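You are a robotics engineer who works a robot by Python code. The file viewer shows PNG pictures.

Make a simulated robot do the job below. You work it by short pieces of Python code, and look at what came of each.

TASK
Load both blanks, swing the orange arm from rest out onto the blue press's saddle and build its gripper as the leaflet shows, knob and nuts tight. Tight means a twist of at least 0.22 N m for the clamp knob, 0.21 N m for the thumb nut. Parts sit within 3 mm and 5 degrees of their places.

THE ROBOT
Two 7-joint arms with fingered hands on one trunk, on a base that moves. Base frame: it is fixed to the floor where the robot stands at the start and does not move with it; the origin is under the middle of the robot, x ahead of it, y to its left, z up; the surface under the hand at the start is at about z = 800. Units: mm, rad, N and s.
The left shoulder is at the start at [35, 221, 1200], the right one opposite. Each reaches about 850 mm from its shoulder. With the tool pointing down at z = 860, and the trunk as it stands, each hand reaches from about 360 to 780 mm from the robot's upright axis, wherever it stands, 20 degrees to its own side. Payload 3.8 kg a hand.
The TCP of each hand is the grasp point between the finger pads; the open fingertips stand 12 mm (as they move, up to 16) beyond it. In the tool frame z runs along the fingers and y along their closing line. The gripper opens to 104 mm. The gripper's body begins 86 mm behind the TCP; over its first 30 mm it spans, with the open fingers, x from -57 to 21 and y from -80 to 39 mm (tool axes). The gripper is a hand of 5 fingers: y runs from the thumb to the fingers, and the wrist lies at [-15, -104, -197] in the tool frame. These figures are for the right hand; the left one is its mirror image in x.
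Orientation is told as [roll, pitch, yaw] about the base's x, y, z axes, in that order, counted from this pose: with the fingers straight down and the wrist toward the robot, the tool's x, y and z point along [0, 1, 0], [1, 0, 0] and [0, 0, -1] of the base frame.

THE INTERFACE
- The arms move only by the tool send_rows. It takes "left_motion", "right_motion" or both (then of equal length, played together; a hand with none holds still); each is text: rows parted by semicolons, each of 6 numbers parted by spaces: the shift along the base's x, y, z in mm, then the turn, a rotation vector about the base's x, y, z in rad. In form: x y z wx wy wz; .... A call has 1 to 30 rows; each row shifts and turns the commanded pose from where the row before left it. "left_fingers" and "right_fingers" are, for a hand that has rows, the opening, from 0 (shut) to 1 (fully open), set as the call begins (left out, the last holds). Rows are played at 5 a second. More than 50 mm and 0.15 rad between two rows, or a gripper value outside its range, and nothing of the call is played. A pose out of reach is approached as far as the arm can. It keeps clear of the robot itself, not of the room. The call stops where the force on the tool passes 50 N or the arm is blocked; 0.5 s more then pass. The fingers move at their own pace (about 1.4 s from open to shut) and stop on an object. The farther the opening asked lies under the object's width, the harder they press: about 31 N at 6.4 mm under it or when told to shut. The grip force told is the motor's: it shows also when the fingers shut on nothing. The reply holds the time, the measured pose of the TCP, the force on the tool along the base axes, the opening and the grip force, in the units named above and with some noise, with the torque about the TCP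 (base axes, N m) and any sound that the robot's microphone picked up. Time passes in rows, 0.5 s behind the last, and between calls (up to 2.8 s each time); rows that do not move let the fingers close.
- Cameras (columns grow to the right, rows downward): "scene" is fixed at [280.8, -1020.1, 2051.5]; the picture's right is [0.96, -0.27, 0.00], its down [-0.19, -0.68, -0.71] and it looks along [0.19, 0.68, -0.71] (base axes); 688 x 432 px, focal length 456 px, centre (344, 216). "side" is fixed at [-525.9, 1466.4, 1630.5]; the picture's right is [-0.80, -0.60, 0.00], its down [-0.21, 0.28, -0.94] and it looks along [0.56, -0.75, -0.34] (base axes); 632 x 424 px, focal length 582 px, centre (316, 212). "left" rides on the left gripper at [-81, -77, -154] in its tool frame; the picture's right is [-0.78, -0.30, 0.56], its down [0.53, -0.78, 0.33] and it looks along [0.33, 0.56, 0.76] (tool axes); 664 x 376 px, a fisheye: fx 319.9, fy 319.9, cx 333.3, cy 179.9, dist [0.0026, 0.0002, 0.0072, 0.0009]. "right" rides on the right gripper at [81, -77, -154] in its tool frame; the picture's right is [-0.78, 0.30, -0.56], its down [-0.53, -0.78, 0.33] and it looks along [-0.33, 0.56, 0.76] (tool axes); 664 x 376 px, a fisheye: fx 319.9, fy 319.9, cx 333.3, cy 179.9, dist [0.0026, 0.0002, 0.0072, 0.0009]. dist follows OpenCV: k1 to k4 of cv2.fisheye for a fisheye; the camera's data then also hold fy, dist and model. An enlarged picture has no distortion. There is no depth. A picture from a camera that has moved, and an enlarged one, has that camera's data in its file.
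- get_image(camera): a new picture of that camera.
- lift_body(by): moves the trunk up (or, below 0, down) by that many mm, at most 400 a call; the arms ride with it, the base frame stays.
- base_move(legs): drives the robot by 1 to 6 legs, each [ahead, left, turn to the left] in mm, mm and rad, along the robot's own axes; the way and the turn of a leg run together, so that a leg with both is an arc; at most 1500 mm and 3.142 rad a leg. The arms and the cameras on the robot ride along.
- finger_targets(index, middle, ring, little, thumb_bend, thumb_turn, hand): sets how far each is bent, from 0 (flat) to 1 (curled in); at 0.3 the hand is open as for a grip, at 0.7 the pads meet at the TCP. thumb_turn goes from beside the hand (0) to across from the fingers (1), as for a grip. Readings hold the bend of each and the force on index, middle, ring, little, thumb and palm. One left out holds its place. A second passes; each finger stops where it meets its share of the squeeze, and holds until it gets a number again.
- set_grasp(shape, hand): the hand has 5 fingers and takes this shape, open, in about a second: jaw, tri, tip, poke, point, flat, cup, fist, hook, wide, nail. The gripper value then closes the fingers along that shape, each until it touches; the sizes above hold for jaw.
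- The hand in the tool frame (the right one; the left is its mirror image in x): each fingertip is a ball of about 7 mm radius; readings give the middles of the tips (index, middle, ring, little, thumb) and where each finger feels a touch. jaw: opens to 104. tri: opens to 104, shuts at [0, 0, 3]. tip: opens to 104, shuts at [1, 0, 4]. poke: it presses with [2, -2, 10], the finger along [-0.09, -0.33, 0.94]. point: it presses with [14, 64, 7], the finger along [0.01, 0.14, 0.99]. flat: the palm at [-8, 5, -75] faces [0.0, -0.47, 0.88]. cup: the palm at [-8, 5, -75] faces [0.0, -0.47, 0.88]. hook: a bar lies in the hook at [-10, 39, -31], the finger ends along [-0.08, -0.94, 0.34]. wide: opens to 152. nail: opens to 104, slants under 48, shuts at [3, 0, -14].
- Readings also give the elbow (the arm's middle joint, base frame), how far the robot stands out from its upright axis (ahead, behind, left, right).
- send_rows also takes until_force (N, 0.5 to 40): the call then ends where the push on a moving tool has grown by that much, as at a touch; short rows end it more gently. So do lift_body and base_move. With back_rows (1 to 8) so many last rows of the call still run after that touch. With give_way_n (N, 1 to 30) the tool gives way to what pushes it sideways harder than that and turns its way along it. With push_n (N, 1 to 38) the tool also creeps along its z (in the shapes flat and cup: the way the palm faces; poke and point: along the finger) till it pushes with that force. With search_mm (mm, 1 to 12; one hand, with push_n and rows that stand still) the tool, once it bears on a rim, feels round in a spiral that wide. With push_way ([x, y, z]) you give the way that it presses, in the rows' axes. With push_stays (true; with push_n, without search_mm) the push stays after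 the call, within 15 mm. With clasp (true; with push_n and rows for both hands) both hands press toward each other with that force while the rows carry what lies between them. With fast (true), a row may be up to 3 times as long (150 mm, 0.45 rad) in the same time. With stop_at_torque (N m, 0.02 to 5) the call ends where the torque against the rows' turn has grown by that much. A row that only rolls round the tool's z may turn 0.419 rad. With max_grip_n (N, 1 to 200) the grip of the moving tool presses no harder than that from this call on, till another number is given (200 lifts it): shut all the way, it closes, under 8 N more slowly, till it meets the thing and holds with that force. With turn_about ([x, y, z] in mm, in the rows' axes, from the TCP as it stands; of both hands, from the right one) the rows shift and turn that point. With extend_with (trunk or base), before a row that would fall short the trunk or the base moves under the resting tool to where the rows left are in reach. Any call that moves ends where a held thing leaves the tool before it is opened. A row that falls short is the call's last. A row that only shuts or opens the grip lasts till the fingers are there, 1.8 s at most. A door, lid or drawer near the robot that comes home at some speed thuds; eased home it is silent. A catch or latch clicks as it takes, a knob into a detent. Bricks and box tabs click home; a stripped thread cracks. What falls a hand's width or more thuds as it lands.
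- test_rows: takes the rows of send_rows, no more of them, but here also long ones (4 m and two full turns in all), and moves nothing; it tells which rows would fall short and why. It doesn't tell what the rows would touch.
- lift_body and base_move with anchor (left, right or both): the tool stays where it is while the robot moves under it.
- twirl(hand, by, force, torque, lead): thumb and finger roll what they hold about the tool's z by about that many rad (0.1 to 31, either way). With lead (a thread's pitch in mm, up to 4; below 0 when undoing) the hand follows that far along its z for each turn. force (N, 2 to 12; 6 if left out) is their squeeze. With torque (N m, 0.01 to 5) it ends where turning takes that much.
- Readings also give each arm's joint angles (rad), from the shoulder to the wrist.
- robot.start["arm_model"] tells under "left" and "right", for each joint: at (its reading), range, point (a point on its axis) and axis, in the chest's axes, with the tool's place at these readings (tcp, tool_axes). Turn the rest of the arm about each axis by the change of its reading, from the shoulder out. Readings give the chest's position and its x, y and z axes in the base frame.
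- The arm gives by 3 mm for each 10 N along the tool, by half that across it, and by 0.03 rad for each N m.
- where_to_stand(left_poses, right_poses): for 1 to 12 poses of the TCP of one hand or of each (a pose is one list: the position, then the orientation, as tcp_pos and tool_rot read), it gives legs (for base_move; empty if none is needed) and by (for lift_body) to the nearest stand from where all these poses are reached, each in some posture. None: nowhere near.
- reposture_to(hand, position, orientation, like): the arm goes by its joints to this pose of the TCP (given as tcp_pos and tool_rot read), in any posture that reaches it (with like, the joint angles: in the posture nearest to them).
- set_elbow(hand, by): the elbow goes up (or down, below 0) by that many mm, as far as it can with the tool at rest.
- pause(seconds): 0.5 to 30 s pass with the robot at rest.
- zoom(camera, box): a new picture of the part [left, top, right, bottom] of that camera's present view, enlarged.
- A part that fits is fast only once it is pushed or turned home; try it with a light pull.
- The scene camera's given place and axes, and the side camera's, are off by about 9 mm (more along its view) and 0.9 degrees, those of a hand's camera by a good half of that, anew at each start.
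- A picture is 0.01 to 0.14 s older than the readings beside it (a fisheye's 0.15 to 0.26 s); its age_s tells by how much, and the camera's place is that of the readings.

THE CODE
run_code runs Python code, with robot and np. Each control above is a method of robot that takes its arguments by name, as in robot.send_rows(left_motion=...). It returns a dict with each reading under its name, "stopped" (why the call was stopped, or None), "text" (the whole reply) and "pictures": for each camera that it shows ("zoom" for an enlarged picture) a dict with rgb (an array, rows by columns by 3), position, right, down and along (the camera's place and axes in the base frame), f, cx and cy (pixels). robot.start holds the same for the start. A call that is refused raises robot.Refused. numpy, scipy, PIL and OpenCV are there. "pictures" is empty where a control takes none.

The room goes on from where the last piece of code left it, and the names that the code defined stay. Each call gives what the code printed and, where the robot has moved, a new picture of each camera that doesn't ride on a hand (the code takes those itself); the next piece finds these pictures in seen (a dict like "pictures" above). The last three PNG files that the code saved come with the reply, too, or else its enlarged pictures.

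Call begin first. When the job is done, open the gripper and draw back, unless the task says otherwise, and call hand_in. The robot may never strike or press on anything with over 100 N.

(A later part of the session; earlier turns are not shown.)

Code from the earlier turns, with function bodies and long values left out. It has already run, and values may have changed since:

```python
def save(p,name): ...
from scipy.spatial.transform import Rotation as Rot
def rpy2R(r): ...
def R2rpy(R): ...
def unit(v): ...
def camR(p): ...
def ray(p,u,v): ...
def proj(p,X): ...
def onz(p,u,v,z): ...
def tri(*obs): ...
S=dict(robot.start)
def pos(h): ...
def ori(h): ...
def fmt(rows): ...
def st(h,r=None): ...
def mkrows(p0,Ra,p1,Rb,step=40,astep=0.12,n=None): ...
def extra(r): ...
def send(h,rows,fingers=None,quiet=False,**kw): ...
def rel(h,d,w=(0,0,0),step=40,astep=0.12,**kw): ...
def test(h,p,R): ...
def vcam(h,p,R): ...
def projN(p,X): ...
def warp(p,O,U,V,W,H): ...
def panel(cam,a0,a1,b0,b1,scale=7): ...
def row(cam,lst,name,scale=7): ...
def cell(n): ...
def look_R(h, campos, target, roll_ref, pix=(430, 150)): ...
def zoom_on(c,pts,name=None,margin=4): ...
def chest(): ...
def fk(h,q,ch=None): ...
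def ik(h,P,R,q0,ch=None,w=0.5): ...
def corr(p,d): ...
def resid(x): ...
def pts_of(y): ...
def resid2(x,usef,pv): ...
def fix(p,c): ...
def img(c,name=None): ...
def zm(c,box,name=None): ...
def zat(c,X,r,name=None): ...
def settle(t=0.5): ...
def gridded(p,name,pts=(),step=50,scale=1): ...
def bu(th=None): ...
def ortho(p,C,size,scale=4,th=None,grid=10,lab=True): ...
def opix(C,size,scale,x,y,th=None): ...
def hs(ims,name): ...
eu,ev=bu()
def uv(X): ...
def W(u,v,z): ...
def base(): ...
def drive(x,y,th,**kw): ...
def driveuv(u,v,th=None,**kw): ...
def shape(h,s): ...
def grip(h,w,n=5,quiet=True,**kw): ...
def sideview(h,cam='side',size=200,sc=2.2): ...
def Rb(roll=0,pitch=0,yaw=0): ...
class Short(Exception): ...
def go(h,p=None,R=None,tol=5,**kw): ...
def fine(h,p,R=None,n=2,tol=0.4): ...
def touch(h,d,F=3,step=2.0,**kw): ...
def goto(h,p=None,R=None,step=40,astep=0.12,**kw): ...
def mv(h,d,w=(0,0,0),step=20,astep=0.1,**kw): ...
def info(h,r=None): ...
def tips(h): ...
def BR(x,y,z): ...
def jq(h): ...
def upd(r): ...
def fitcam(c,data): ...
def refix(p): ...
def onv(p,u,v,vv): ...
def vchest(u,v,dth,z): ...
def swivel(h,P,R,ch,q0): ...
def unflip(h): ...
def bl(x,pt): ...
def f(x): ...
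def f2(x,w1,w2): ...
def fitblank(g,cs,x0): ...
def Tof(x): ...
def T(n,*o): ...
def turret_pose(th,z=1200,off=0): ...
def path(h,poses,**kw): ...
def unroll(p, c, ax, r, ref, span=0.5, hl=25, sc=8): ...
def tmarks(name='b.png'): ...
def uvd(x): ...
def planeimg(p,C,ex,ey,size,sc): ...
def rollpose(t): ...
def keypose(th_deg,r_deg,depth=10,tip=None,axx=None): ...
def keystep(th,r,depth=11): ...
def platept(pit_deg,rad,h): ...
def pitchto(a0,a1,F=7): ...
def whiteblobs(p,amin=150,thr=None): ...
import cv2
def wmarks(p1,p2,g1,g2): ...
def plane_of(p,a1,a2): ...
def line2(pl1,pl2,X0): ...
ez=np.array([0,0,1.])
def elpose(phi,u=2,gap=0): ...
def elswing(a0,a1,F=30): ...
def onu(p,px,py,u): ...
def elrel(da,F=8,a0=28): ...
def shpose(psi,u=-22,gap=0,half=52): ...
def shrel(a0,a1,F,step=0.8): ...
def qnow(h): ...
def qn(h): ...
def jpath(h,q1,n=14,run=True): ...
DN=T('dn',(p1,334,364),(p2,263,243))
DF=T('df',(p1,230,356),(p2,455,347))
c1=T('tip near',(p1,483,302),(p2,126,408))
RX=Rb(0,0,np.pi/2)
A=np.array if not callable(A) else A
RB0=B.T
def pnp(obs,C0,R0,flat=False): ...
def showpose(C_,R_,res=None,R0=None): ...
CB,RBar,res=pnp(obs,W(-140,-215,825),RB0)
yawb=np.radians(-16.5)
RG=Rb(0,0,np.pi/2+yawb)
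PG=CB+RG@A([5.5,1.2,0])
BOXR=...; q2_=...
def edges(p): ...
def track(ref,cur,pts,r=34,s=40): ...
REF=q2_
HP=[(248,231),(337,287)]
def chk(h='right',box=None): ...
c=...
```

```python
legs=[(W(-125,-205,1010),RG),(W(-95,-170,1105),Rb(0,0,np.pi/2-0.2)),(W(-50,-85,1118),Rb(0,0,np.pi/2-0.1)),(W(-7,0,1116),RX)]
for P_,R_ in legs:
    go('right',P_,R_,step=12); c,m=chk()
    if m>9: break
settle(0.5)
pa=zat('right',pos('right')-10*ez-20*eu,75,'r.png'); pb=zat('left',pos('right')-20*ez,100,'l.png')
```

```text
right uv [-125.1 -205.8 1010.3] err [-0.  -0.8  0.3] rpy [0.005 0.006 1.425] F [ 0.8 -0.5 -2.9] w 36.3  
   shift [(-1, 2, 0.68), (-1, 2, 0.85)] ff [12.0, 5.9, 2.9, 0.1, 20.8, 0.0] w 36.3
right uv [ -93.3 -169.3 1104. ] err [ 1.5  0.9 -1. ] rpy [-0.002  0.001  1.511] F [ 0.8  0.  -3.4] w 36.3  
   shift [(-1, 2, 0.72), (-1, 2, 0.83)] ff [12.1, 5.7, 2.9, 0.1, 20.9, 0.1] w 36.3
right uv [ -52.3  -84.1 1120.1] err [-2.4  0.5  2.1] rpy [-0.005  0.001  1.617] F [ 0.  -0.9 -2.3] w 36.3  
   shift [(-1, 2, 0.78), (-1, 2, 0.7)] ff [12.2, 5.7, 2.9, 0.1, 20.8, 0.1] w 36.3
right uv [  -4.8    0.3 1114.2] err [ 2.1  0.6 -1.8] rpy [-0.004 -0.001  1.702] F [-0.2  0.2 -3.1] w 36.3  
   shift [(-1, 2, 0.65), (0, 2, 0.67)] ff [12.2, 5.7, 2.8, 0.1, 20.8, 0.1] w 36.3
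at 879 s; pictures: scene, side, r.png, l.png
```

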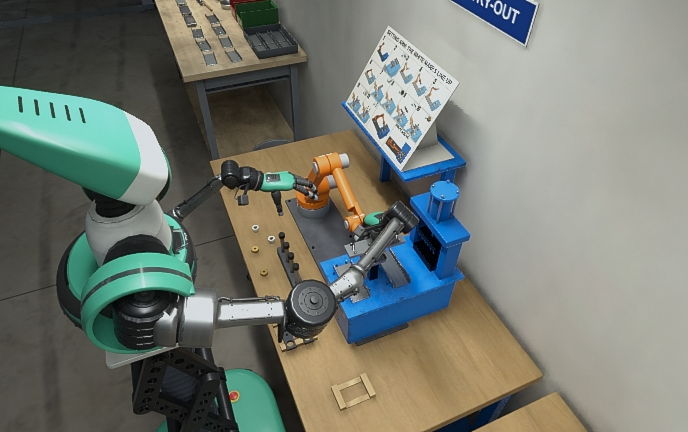

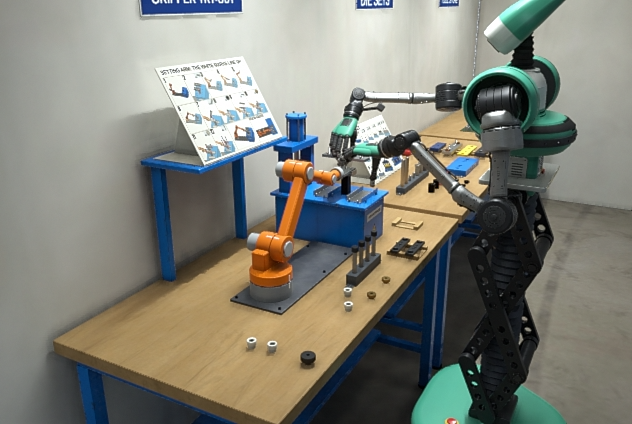

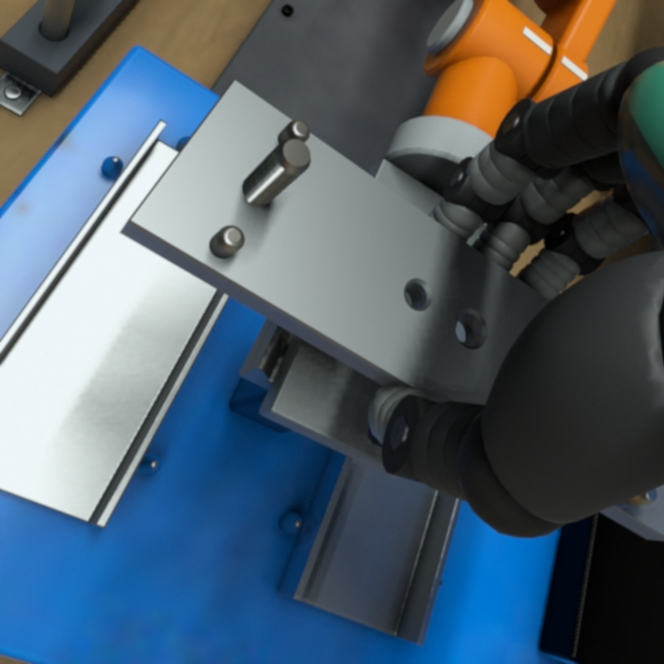

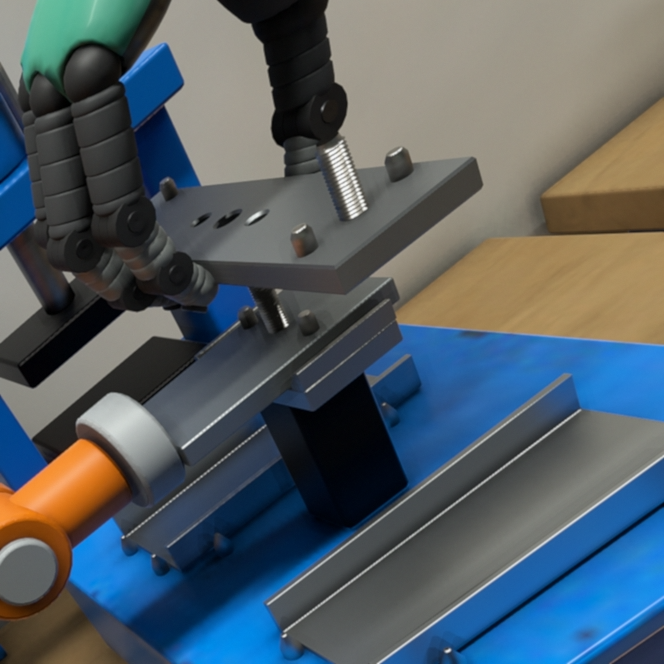

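```python
oR=[(pa,(0,0,0),470.5,328.5),(pa,(-18,0,0),418,294.5),(pa,(-84,22,0),235,81),(pa,(-84,-22,0),131,219),(pa,(-66,0,24),296,153),(pa,(-66,16,8),301,128),(pa,(-66,-16,8),232,235)]
oL=[(pb,(0,0,0),228.5,218),(pb,(-18,0,0),257,217),(pb,(18,0,0),200.5,219.5),(pb,(-84,22,0),336,268),(pb,(-84,-22,0),476,157),(pb,(-66,0,24),330,143),(pb,(-66,16,8),299,228),(pb,(-66,-16,8),395,151),(pb,(66,-16,8),165,180)]
for o_ in (oR,oL,oR+oL):
    CB,RBar,res=pnp(o_,W(0,0,1117),RB0); showpose(CB,RBar,res)
print('plate check L',proj(pb,DN),proj(pb,DF),'R',proj(pa,c1))
print('in hand',ori('right').T@(CB-pos('right')))
```

```text
[   1.4    0.4 1119.8] deg [-0.23 -0.27 -2.42] [-0.4  0.5 -1.  -0.2  2.1 -0.7 -0.3  2.8 -0.4 -1.8 -0.6 -0.2  0.7 -0.4]
[   2.9   -0.3 1119.9] deg [-0.12 -0.4  -2.  ] [-0.3  0.8  1.   0.9  0.9  0.1 -1.4  0.3 -1.6 -0.5 -0.3 -2.4  2.   1.3  1.1  0.5 -1.2 -0.8]
[   1.4    0.4 1120.3] deg [-0.16 -0.24 -2.21] [ 0.6  0.  -0.2 -0.5  1.9 -1.2 -0.4  3.3 -0.  -1.8 -0.4 -0.6  1.1 -0.1  0.1  1.   1.3  1.1  1.4  0.3 -1.7  1.  -0.5 -0.7 -0.3 -2.5  1.8  1.7  1.7  0.4 -0.4
 -0.8]
plate check L [307.826 311.628] [246.173 307.01 ] R [269.525 408.972]
in hand [-5.67   0.064 -6.466]
at 879 s; pictures: none, as the robot has not moved
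```

```python
inh_p=ori('right').T@(CB-pos('right')); inh_R=ori('right').T@RBar
def barpose(u,v,z,yaw=0.003):
    Rt=Rot.from_rotvec([0,0,yaw]).as_matrix()@RB0; Rh=Rt@inh_R.T
    return W(u,v,z)-Rh@inh_p,Rh
P_,R_=barpose(-0.7,0.1,1108.5); go('right',P_,R_,step=4); fine('right',P_,R_,n=3); settle(0.5)
pa=zat('right',pos('right')-10*ez-10*eu,50,'r.png'); pb=zat('left',W(0,0,1095),45,'l.png')
print(uv(pos('right')+ori('right')@inh_p))
```

```text
right uv [  -9.1   -0.  1104. ] err [-2.7 -0.3  2. ] rpy [ 0.004 -0.005  1.75 ] F [ 0.   0.4 -2.2] w 36.3  
right fine uv [  -6.6   -0.3 1102. ] err [-0.2 -0.2 -0. ] [-0.001 -0.003 -0.002]
[  -0.938   -0.059 1108.466]
at 882 s; pictures: scene, side, r.png, l.png
```

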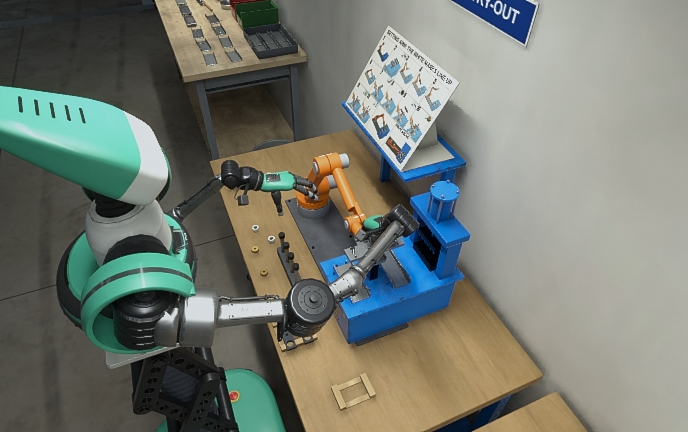

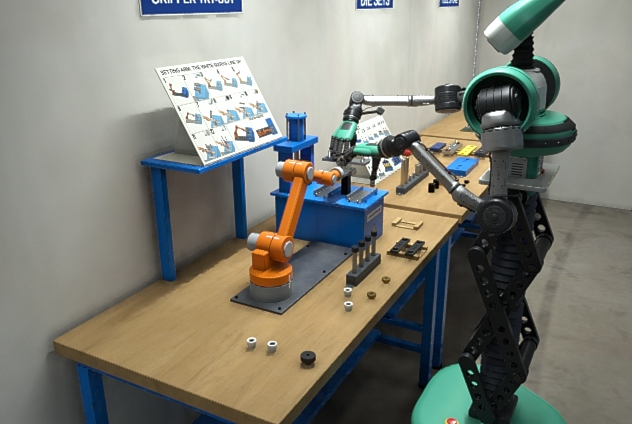

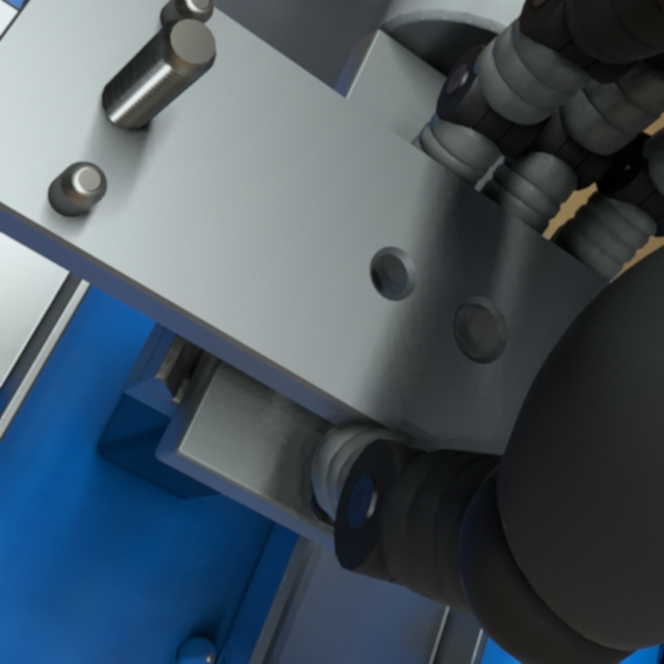

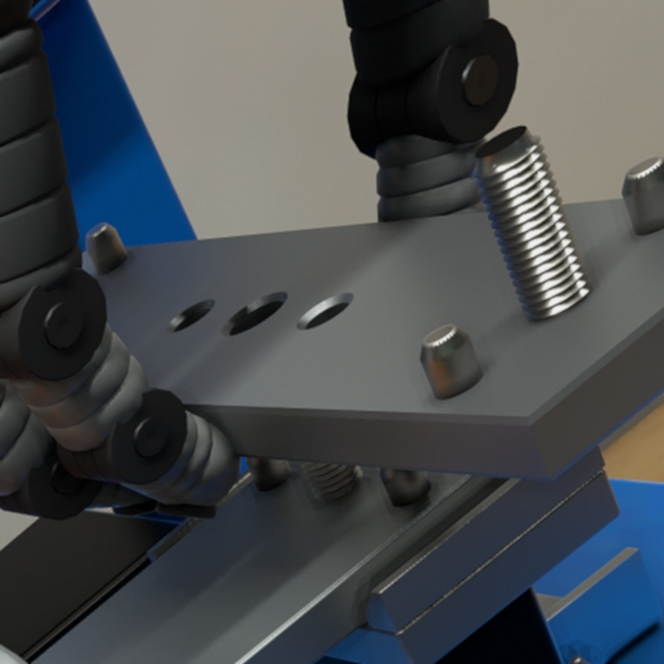

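```python
print(proj(pb,W(-0.7,0,1108.5)),proj(pb,W(-0.7,0,1071.7)))
touch('right',[0,0,-24],F=3,step=1.0); settle(0.5); info('right'); print(uv(pos('right')+ori('right')@inh_p))
pa=zat('right',pos('right')-10*ez-10*eu,50,'r.png'); pb=zat('left',W(0,0,1085),45,'l.png')
```

```text
[264.341 300.722] [345.934 483.567]
right touch uv [  -5.5    0.7 1084.7] F [-1.4 -0.7 -1.8] M [-0.01 -0.03  0.03] ff [11.9, 5.5, 3.3, 0.0, 21.0, 0.1] stopped in row 21 (right hand): the force on the tool changed by as much as was asked; the commanded pose now lies on the row's line, as far along as the tool got stopped in row 21 (right hand): the force on the tool changed by as much as was asked; the commanded pose now lies on the row's line, as far along as the tool got
right uv [  -5.4    1.  1085. ] rpy [-0.006 -0.009  1.748] F [-1.1 -2.6 -1.1] M [-0.05  0.   -0.01] w 35.5 g 22.2 ff [11.7, 5.3, 3.0, 0.0, 21.4, 0.0] 
[   0.209    1.18  1091.5  ]
at 887 s; pictures: scene, side, r.png, l.png
```

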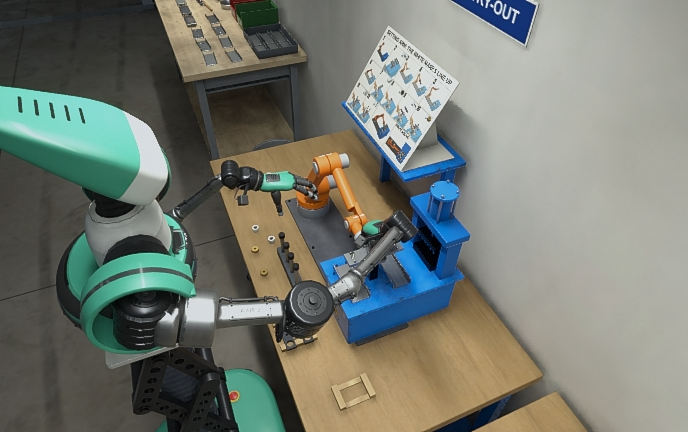

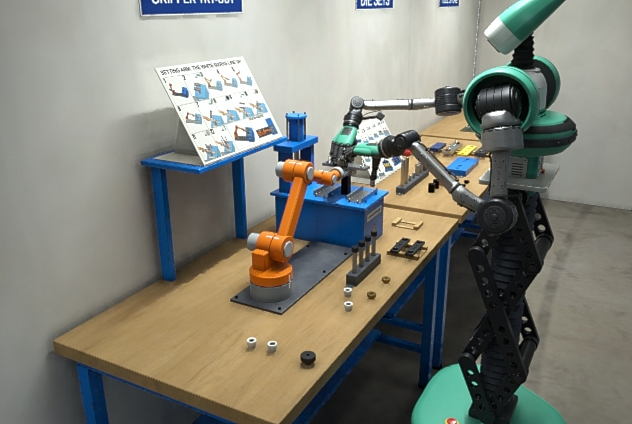

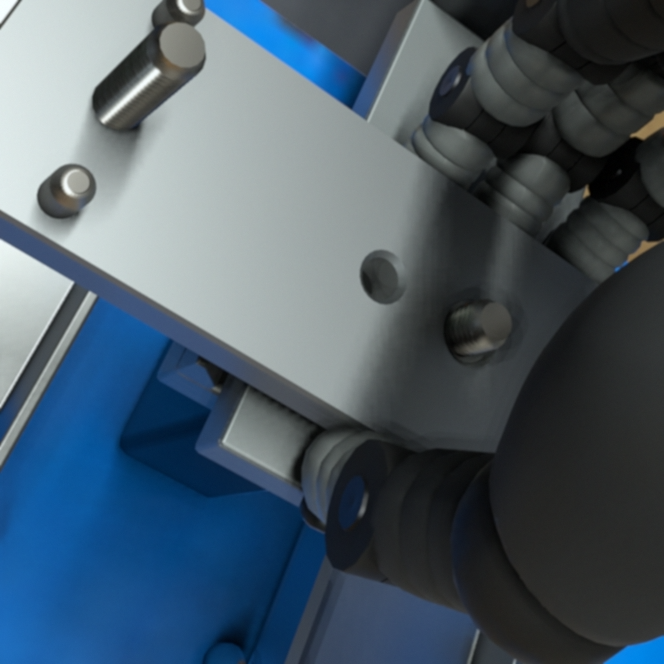

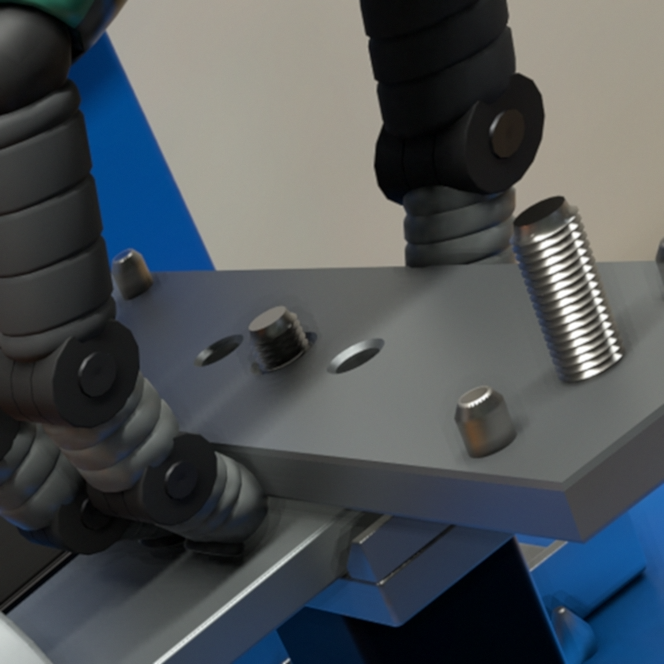

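```python
r=grip('right',50,n=6); info('right',r)
pa=zat('right',pos('right')-10*ez-10*eu,50,'r.png'); pb=zat('left',W(0,0,1085),45,'l.png')
```

```text
right uv [  -5.     1.  1084.6] rpy [-0.004 -0.004  1.744] F [-0.02 -0.17 -0.11] M [0.05 0.03 0.02] w 50.8 g 0.0 ff [0.1, 0.5, 0.0, 0.0, 0.0, 0.1]
at 889 s; pictures: scene, side, r.png, l.png
```

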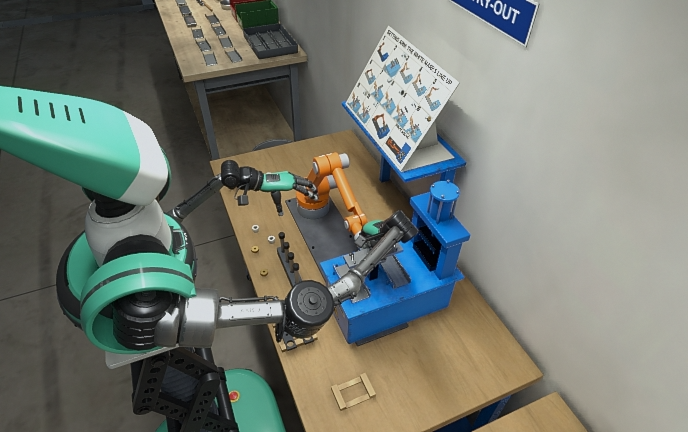

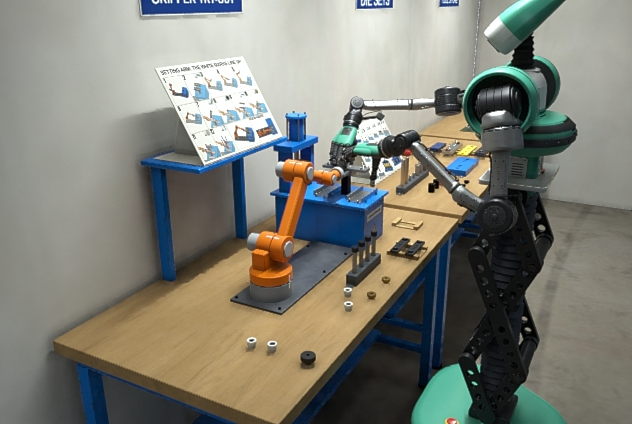

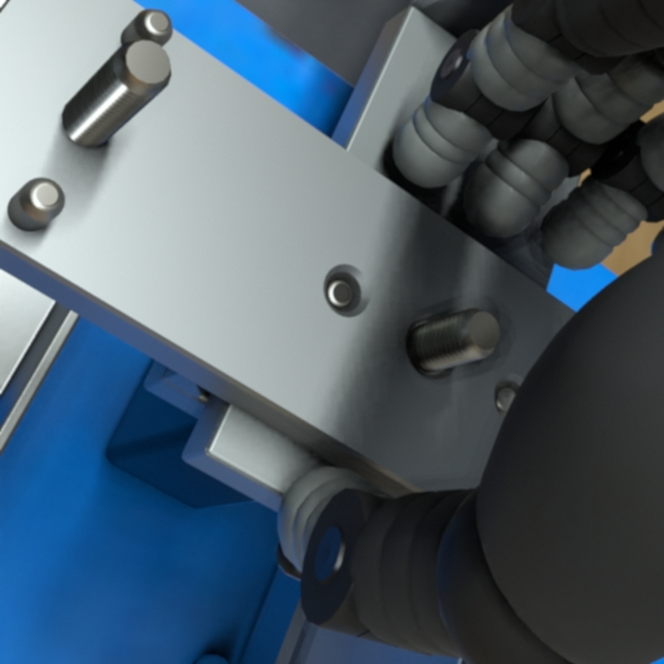

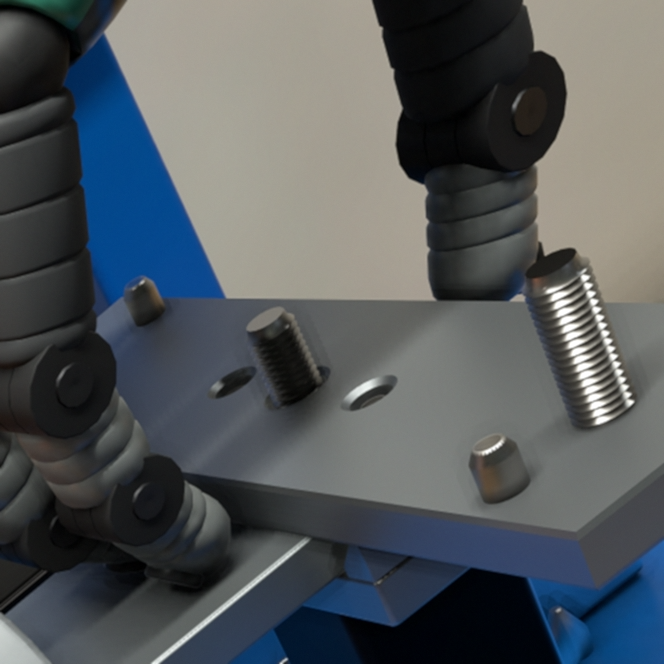

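```python
mv('right',[0,0,12],step=4); grip('right',70,n=3)
go('right',W(10,-10,1170),RX,step=15); settle(0.5)
pa=zat('right',W(0,0,1085),100,'r.png'); pb=zat('left',W(0,0,1085),100,'l.png')
```

```text
right uv [  -6.1    1.  1095.3] rpy [-0.004 -0.004  1.746] F [0.21 0.   0.31] M [-0.05 -0.01  0.02] w 50.8 g 0.1 ff [0.0, 0.1, 0.0, 0.0, 0.0, 0.0] 
right uv [  10.1   -9.4 1171. ] err [0.  0.6 1. ] rpy [-0.001 -0.003  1.708] F [-0.3 -0.7 -0.5] w 68.2
at 894 s; pictures: scene, side, r.png, l.png
```

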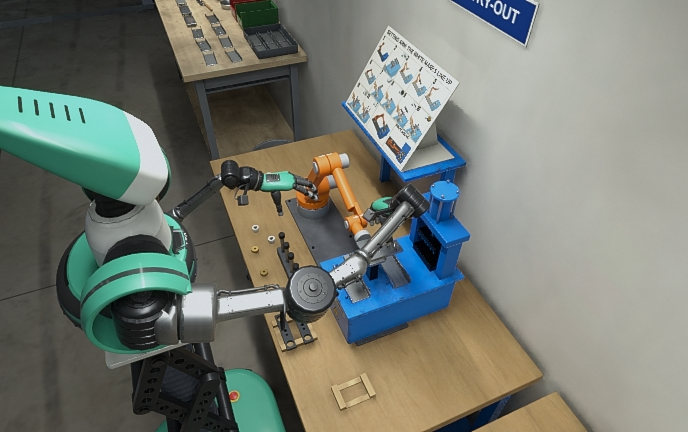

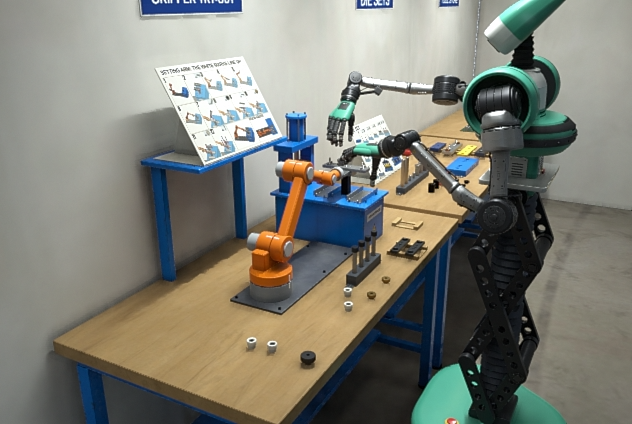

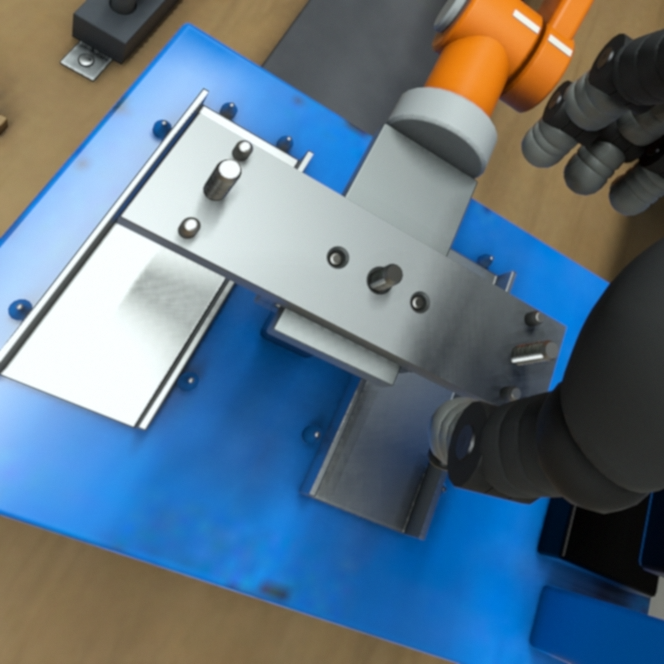

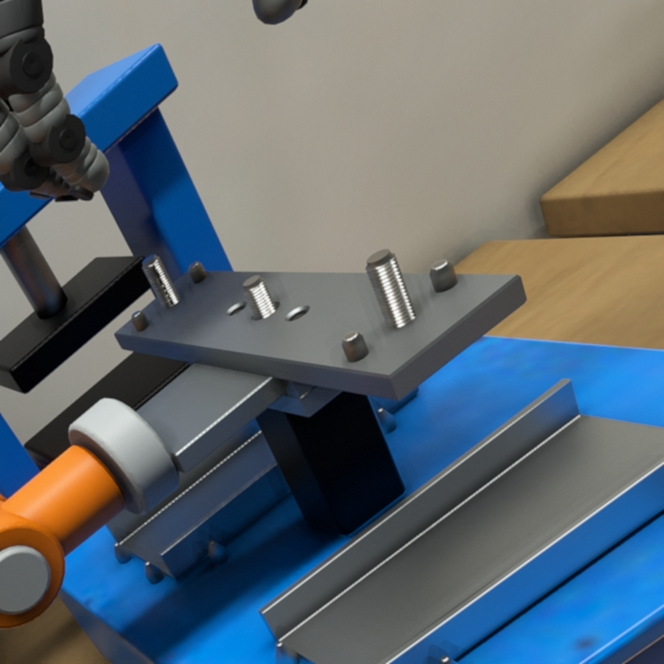

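```python
SN=T('stud near',(pa,230,170),(pb,378,257)); SF=T('stud far',(pa,551,349),(pb,150,260)); SC=T('stud c',(pa,393,273),(pb,251,281))
T('dnl',(pa,245,147),(pb,350,337)); T('dnr',(pa,192,224),(pb,439,263)); T('dfl',(pa,537,317),(pb,137,314)); T('dfr',(pa,513,393),(pb,194,265))
T('corner nl',(pa,203,107),(pb,391,375)); T('corner nr',(pa,121,216),(pb,519,275)); T('corner fl',(pa,566,326),(pb,116,334))
ps=zm('side',[165,100,245,140],'s.png'); pk=zat('side',W(-270,764,812),35,'k.png')
```

```text
stud near [ -66.4    1.2 1105.4] [0.3, 0.3]
stud far [  64.8    0.8 1104.9] [0.2, 0.2]
stud c [  -1.2    1.1 1095.5] [0.5, 0.5]
dnl [ -66.5   17.  1089.4] [0.5, 0.5]
dnr [ -66.7  -14.8 1090.3] [0.3, 0.3]
dfl [  64.2   16.2 1088.9] [0.4, 0.4]
dfr [  64.2  -15.4 1089.2] [0.5, 0.5]
corner nl [ -86.    23.9 1083. ] [0.6, 0.6]
corner nr [ -85.4  -20.3 1081.7] [0.2, 0.2]
corner fl [  83.4   21.9 1080.9] [0.3, 0.3]
at 894 s; pictures: s.png, k.png
```

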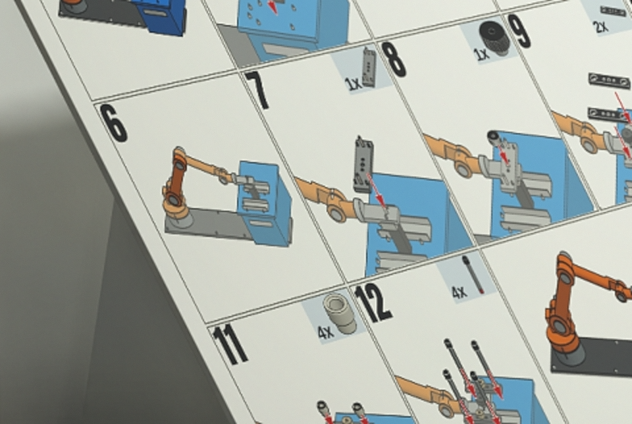

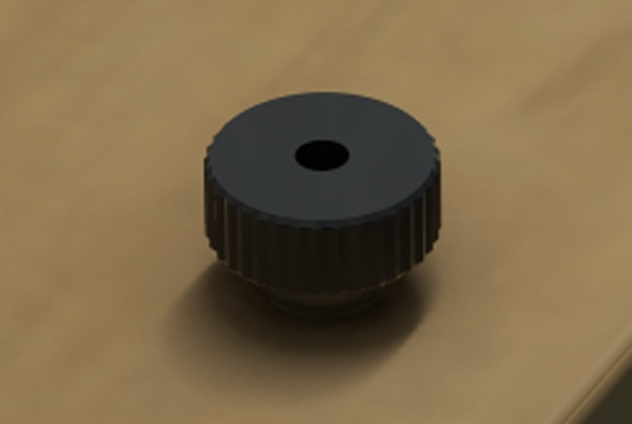

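```python
go('right',W(-90,-150,1160),Rb(0,-0.1,1.0),step=25)
go('right',W(-170,-190,1100),Rb(0,-0.35,0.3),step=25); jq('right')
driveuv(-620,520); jq('left'); jq('right')
shape('left','tip'); grip('left',58,n=4); tips('left')
for P_,R_ in [(W(-270,764,900),Rb(0,0,0)),(W(-270,764,818),Rb(0,0,0)),(W(-110,771,818),Rb(0,0,0))]:
    print(test('left',P_,R_)[:300])
```

```text
right uv [ -89.5 -150.5 1158. ] err [ 0.6 -0.4 -2. ] rpy [-0.002 -0.098  1.138] F [-0.5  0.2  0.2] w 68.2  
right uv [-170.8 -192.4 1100.9] err [-0.5 -2.5  0.9] rpy [-0.001 -0.353  0.443] F [-0.4  0.6 -0.5] w 68.2  
   right q [0.75, 1.527, -1.227, 2.436, 0.19, -0.661, 1.265] elbow uv [-528. -495. 1349.] chest [-602.   17. 1375.]
base [-74.6   220.5     0.132] uv [-612.18   526.073    0.   ]  None
   left q [-0.239, 0.237, 0.075, 2.456, 0.34, -1.115, -0.028] elbow uv [-639.  818. 1094.] chest [-644.  523. 1375.]
   right q [0.752, 1.525, -1.227, 2.435, 0.195, -0.661, 1.26] elbow uv [-576.    9. 1352.] chest [-644.  523. 1375.]
  tips [[-0.1, 36.0, 4.4], [8.8, -4.1, -47.2], [25.0, -6.2, -55.8], [36.7, -7.8, -61.7], [0.1, -36.2, 3.1]] touch None
every row is in reach
left fingertips at the last pose, as now bent (base frame): [[267.0, 509.0, 896.0], [226.0, 512.0, 947.0], [221.0, 528.0, 956.0], [218.0, 539.0, 962.0], [196.0, 499.0, 897.0]]
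every row is in reach
left fingertips at the last pose, as now bent (base frame): [[267.0, 509.0, 814.0], [226.0, 512.0, 865.0], [221.0, 528.0, 874.0], [218.0, 539.0, 880.0], [196.0, 499.0, 815.0]]
every row is in reach
left fingertips at the last pose, as now bent (base frame): [[425.0, 539.0, 814.0], [384.0, 542.0, 865.0], [379.0, 558.0, 874.0], [376.0, 569.0, 880.0], [354.0, 529.0, 815.0]]
at 904 s; pictures: scene, side
```

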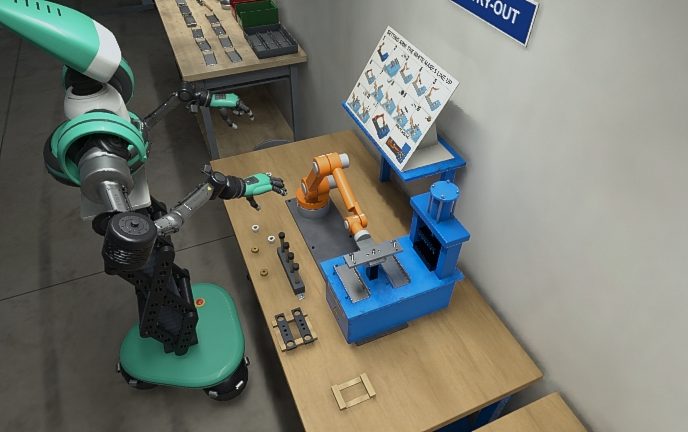

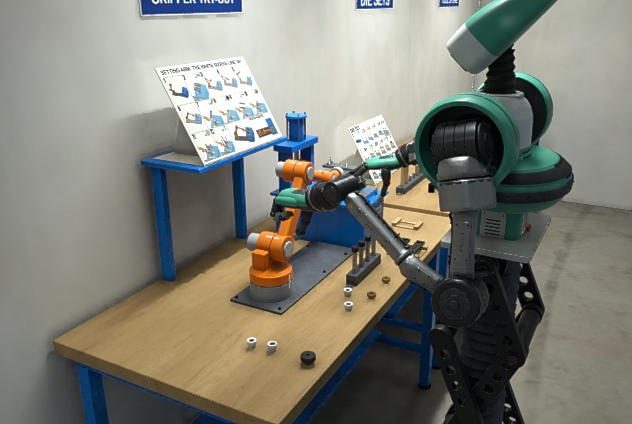

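```python
R0_=Rb(0,0,0)
go('left',W(-190,790,900),R0_,step=30); settle(0.5)
pa=zat('left',W(-270,764,820),35); pa2=zat('left',W(-140,765,815),55); img('left','l.png')
go('left',W(-270,764,880),R0_,step=20); settle(0.5)
pb=zat('left',W(-270,764,820),35); jq('left')
hs([pa['rgb'],pb['rgb']],'a.png'); save(pa2,'b.png')
```

```text
left uv [-188.2  791.1  899.4] err [ 1.6  1.3 -0.6] rpy [ 0.001 -0.006  0.143] F [-0.6 -0.2 -0.3] w 57.0  
left uv [-270.2  761.6  878.5] err [ 0.2 -2.4 -1.5] rpy [-0.002  0.003  0.141] F [ 0.3 -0.3 -0.3] w 57.0  
   left q [-0.459, 0.222, -0.005, 2.046, 0.11, -0.941, 0.148] elbow uv [-702.  811. 1104.] chest [-645.  525. 1374.]
at 909 s; pictures: scene, side, l.png, a.png, b.png
```

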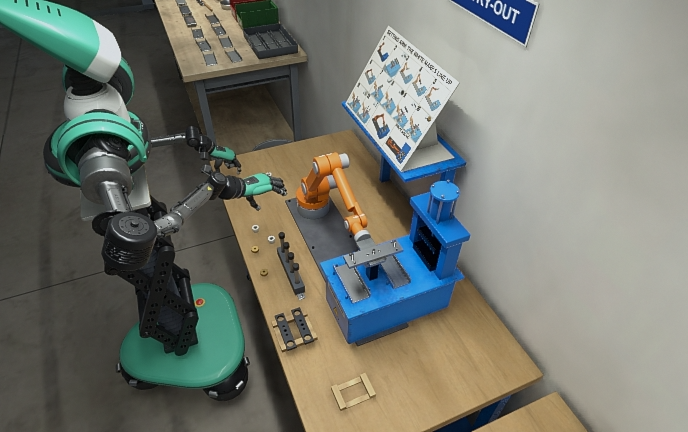

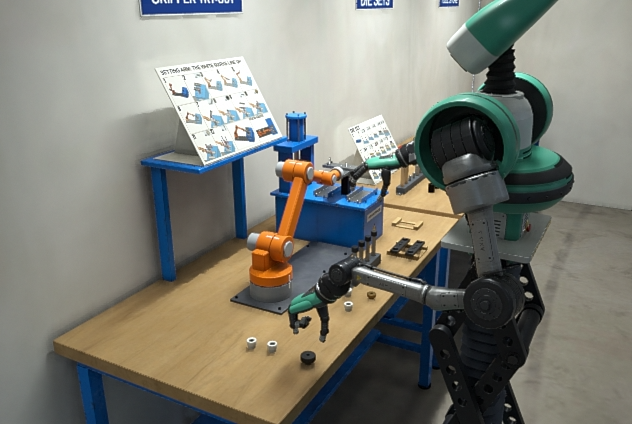

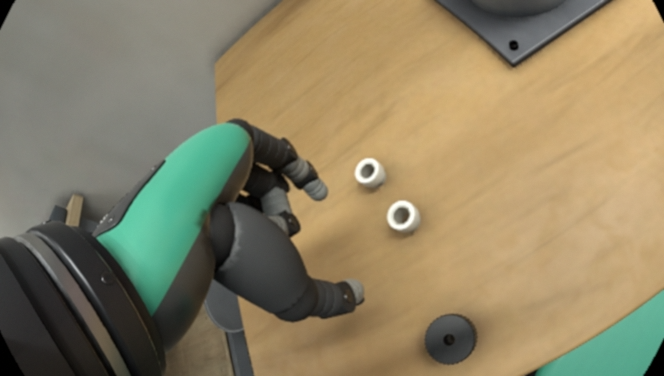

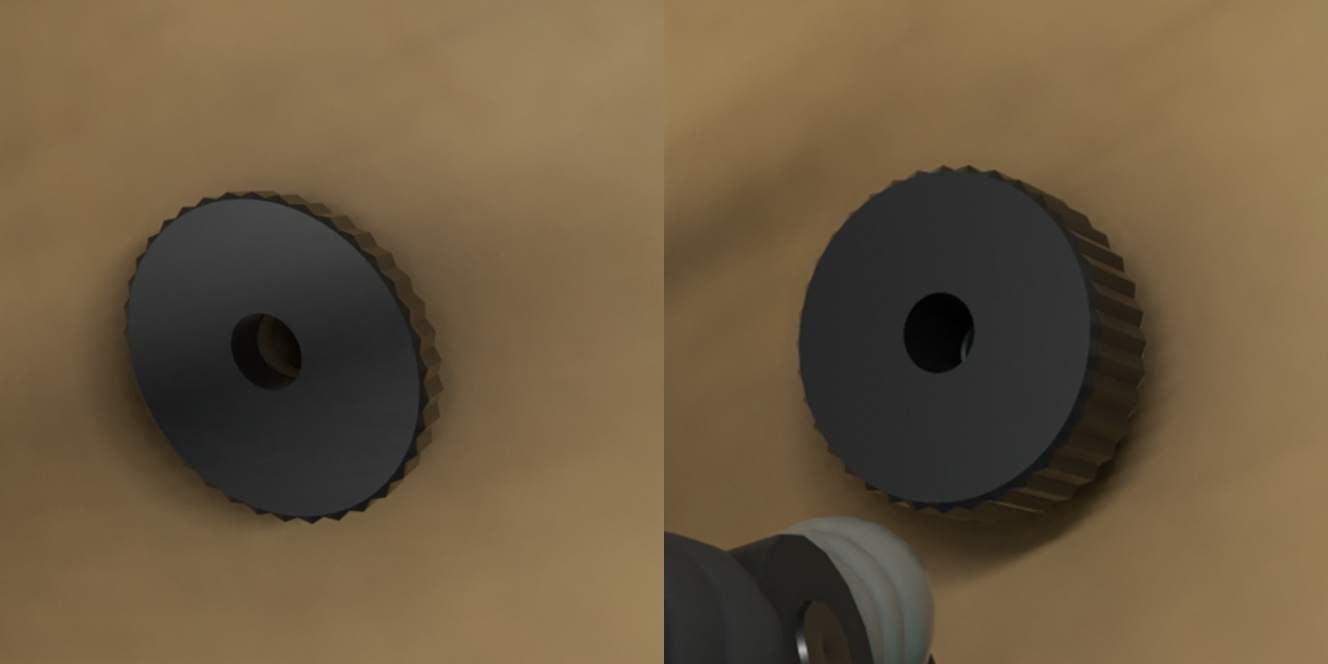

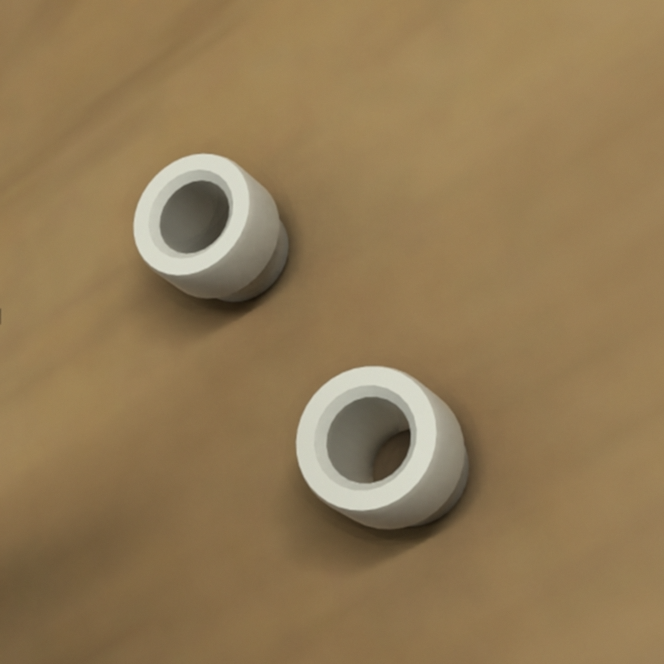

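```python
KN=T('knob',(pa,266.5,351),(pb,939-664,332.5))
for z in (822,824,826): print(z,uv(onz(pa,266.5,351,z)).round(1),uv(onz(pb,275,332.5,z)).round(1),'dia',np.linalg.norm(onz(pb,135,345,z)-onz(pb,433,322,z)).round(1))
pk=zat('side',KN-10*ez,30,'k.png'); print(proj(pk,KN),proj(pk,KN-14*ez),proj(pk,KN-24*ez))
```

```text
knob [-271.5  767.5  825.3] [0.1, 0.1]
822 [-271.5  768.4  822. ] [-270.2  768.8  822. ] dia 37.1
824 [-271.5  767.9  824. ] [-271.  768.  824.] dia 36.8
826 [-271.5  767.4  826. ] [-271.7  767.2  826. ] dia 36.4
[314.92  155.659] [316.391 234.247] [317.436 290.061]
at 909 s; pictures: k.png
```

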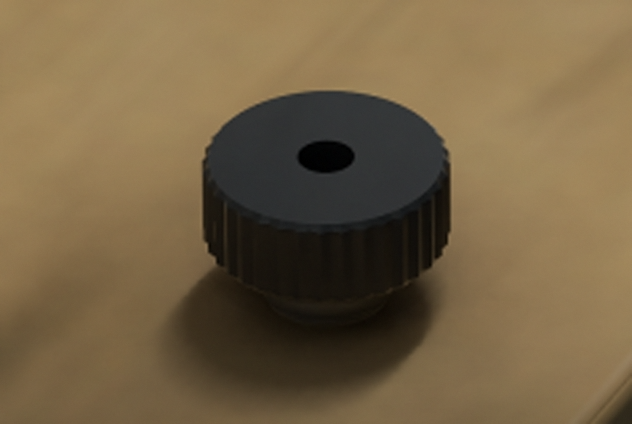

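```python
PK=KN+1.0*eu; PK[2]=821.5
go('left',PK+25*ez,R0_,step=12); fine('left',PK+25*ez,R0_)
touch('left',[0,0,-24],F=3,step=3); settle(0.5); fine('left',PK,R0_,n=3)
BOXL=[245,160,425,340]
a1=zm('left',BOXL)
grip('left',20,n=9,max_grip_n=12); info('left'); tips('left')
mv('left',[0,0,12],step=4); tips('left')
a2=zm('left',BOXL); hs([a1['rgb'],a2['rgb']],'a.png'); pk=zat('side',pos('left'),40,'k.png')
```

```text
left uv [-271.   769.5  845.9] err [-0.8  1.9 -0.6] rpy [-0.002  0.003  0.14 ] F [ 0.  -0.1 -0.1] w 57.0  
left fine uv [-269.8  767.4  848.4] err [ 0.7 -0.1  1.9] [ 0.005 -0.006  0.001]
left touch uv [-269.9  768.1  823.7] F [-0.3 -0.4 -1. ] M [0.02 0.01 0.01] ff [0.1, 0.1, 0.0, 0.0, 0.0, 0.0] None 
left fine uv [-270.2  767.4  821.6] err [ 0.3 -0.1  0.1] [0.005 0.003 0.003]
left uv [-270.1  767.6  821.5] rpy [0.005 0.002 0.141] F [0.2 0.4 0.4] M [0.03 0.01 0.04] w 32.6 g 12.4 ff [10.3, 0.0, 0.1, 0.0, 10.4, 0.1] 
  tips [[-0.3, 21.7, 3.9], [9.9, -3.2, -58.7], [24.9, -3.5, -66.4], [36.4, -5.1, -69.9], [0.4, -24.1, 3.1]] touch [[-0.8, 17.2, 4.6], None, None, None, [1.6, -19.1, 3.1]]
left uv [-270.   767.6  832. ] rpy [0.005 0.002 0.141] F [-0.12  0.09 -0.36] M [ 0.    0.01 -0.01] w 32.6 g 12.3 ff [10.3, 0.0, 0.0, 0.0, 10.5, 0.0] 
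  tips [[-0.3, 21.7, 3.9], [9.9, -3.2, -58.7], [24.9, -3.5, -66.4], [36.4, -5.1, -69.9], [0.4, -24.1, 3.1]] touch [[-1.1, 17.2, 4.0], None, None, None, [0.9, -19.4, 2.2]]
at 920 s; pictures: scene, side, a.png, k.png
```

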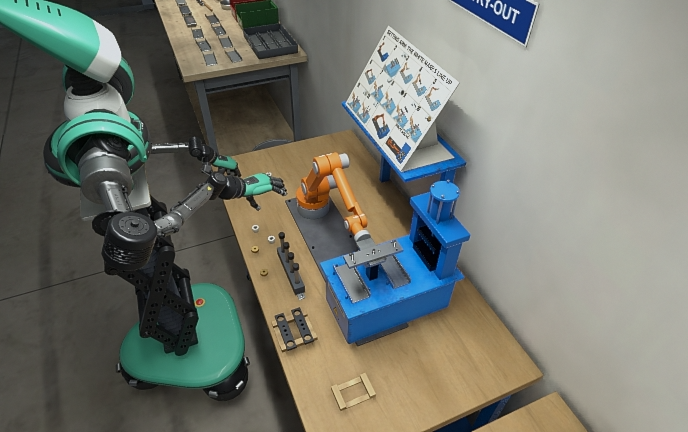

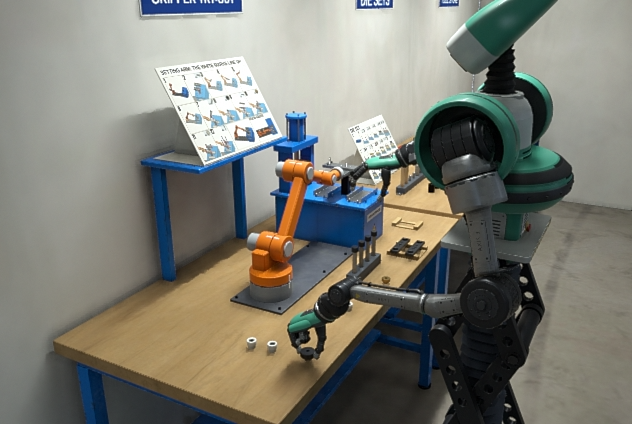

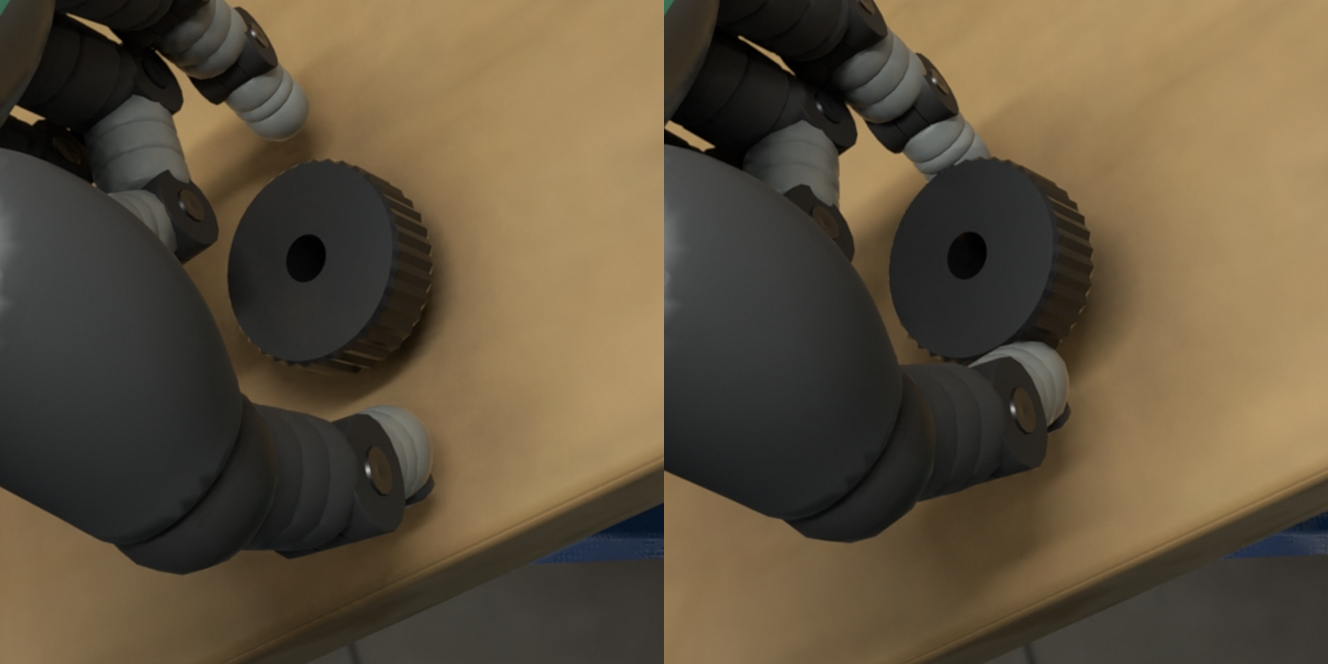

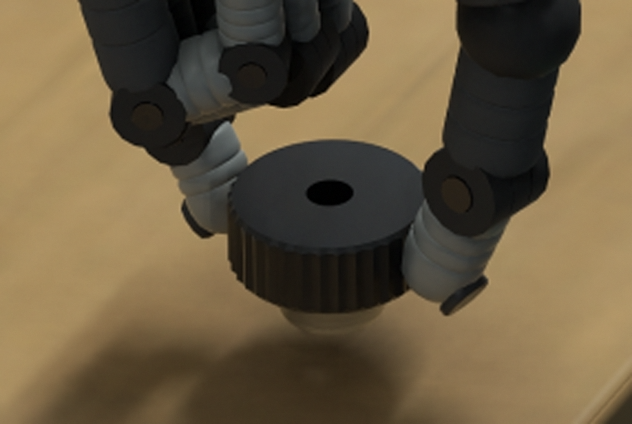

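```python
REF=a2; HP=[(967-664,255)]
for P_ in (W(-235,760,900),W(-200,740,1020),W(-175,700,1125)):
    go('left',P_,Rb(0,0,-0.25*(P_[2]>1000)),step=12); c,m=chk('left',BOXL); jq('left')
    if m>9: break
hs([REF['rgb'],c['rgb']],'a.png')
```

```text
left uv [-237.2  759.2  900.4] err [-2.  -1.1  0.4] rpy [0.005 0.002 0.141] F [-0.8  0.  -0.6] w 32.6  
   shift [(0, 0, 0.98)] ff [10.5, 0.0, 0.0, 0.0, 10.4, 0.1] w 32.6
   left q [-0.337, 0.218, -0.023, 2.023, 0.103, -1.035, 0.148] elbow uv [-669.  811. 1094.] chest [-645.  525. 1374.]
left uv [-198.9  740.8 1019.4] err [ 1.   0.9 -0.6] rpy [-0.003 -0.003 -0.11 ] F [0.2 1.2 0.5] w 32.6  
   shift [(-1, 2, 0.97)] ff [11.4, 0.1, 0.0, 0.0, 11.4, 0.1] w 32.6
   left q [-0.093, 0.36, -0.023, 2.161, 0.398, -1.37, 0.005] elbow uv [-598.  845. 1102.] chest [-645.  525. 1374.]
left uv [-175.4  698.8 1126.4] err [-0.2 -1.2  1.4] rpy [-0.003 -0.001 -0.11 ] F [ 0.5  0.1 -0.4] w 31.7  
   shift [(11, 6, 0.97)] ff [10.4, 0.1, 0.0, 0.0, 10.4, 0.0] w 31.7
   left q [0.243, 0.318, -0.134, 2.21, 0.38, -1.717, 0.134] elbow uv [-507.  833. 1113.] chest [-645.  525. 1374.]
at 927 s; pictures: scene, side, a.png
```

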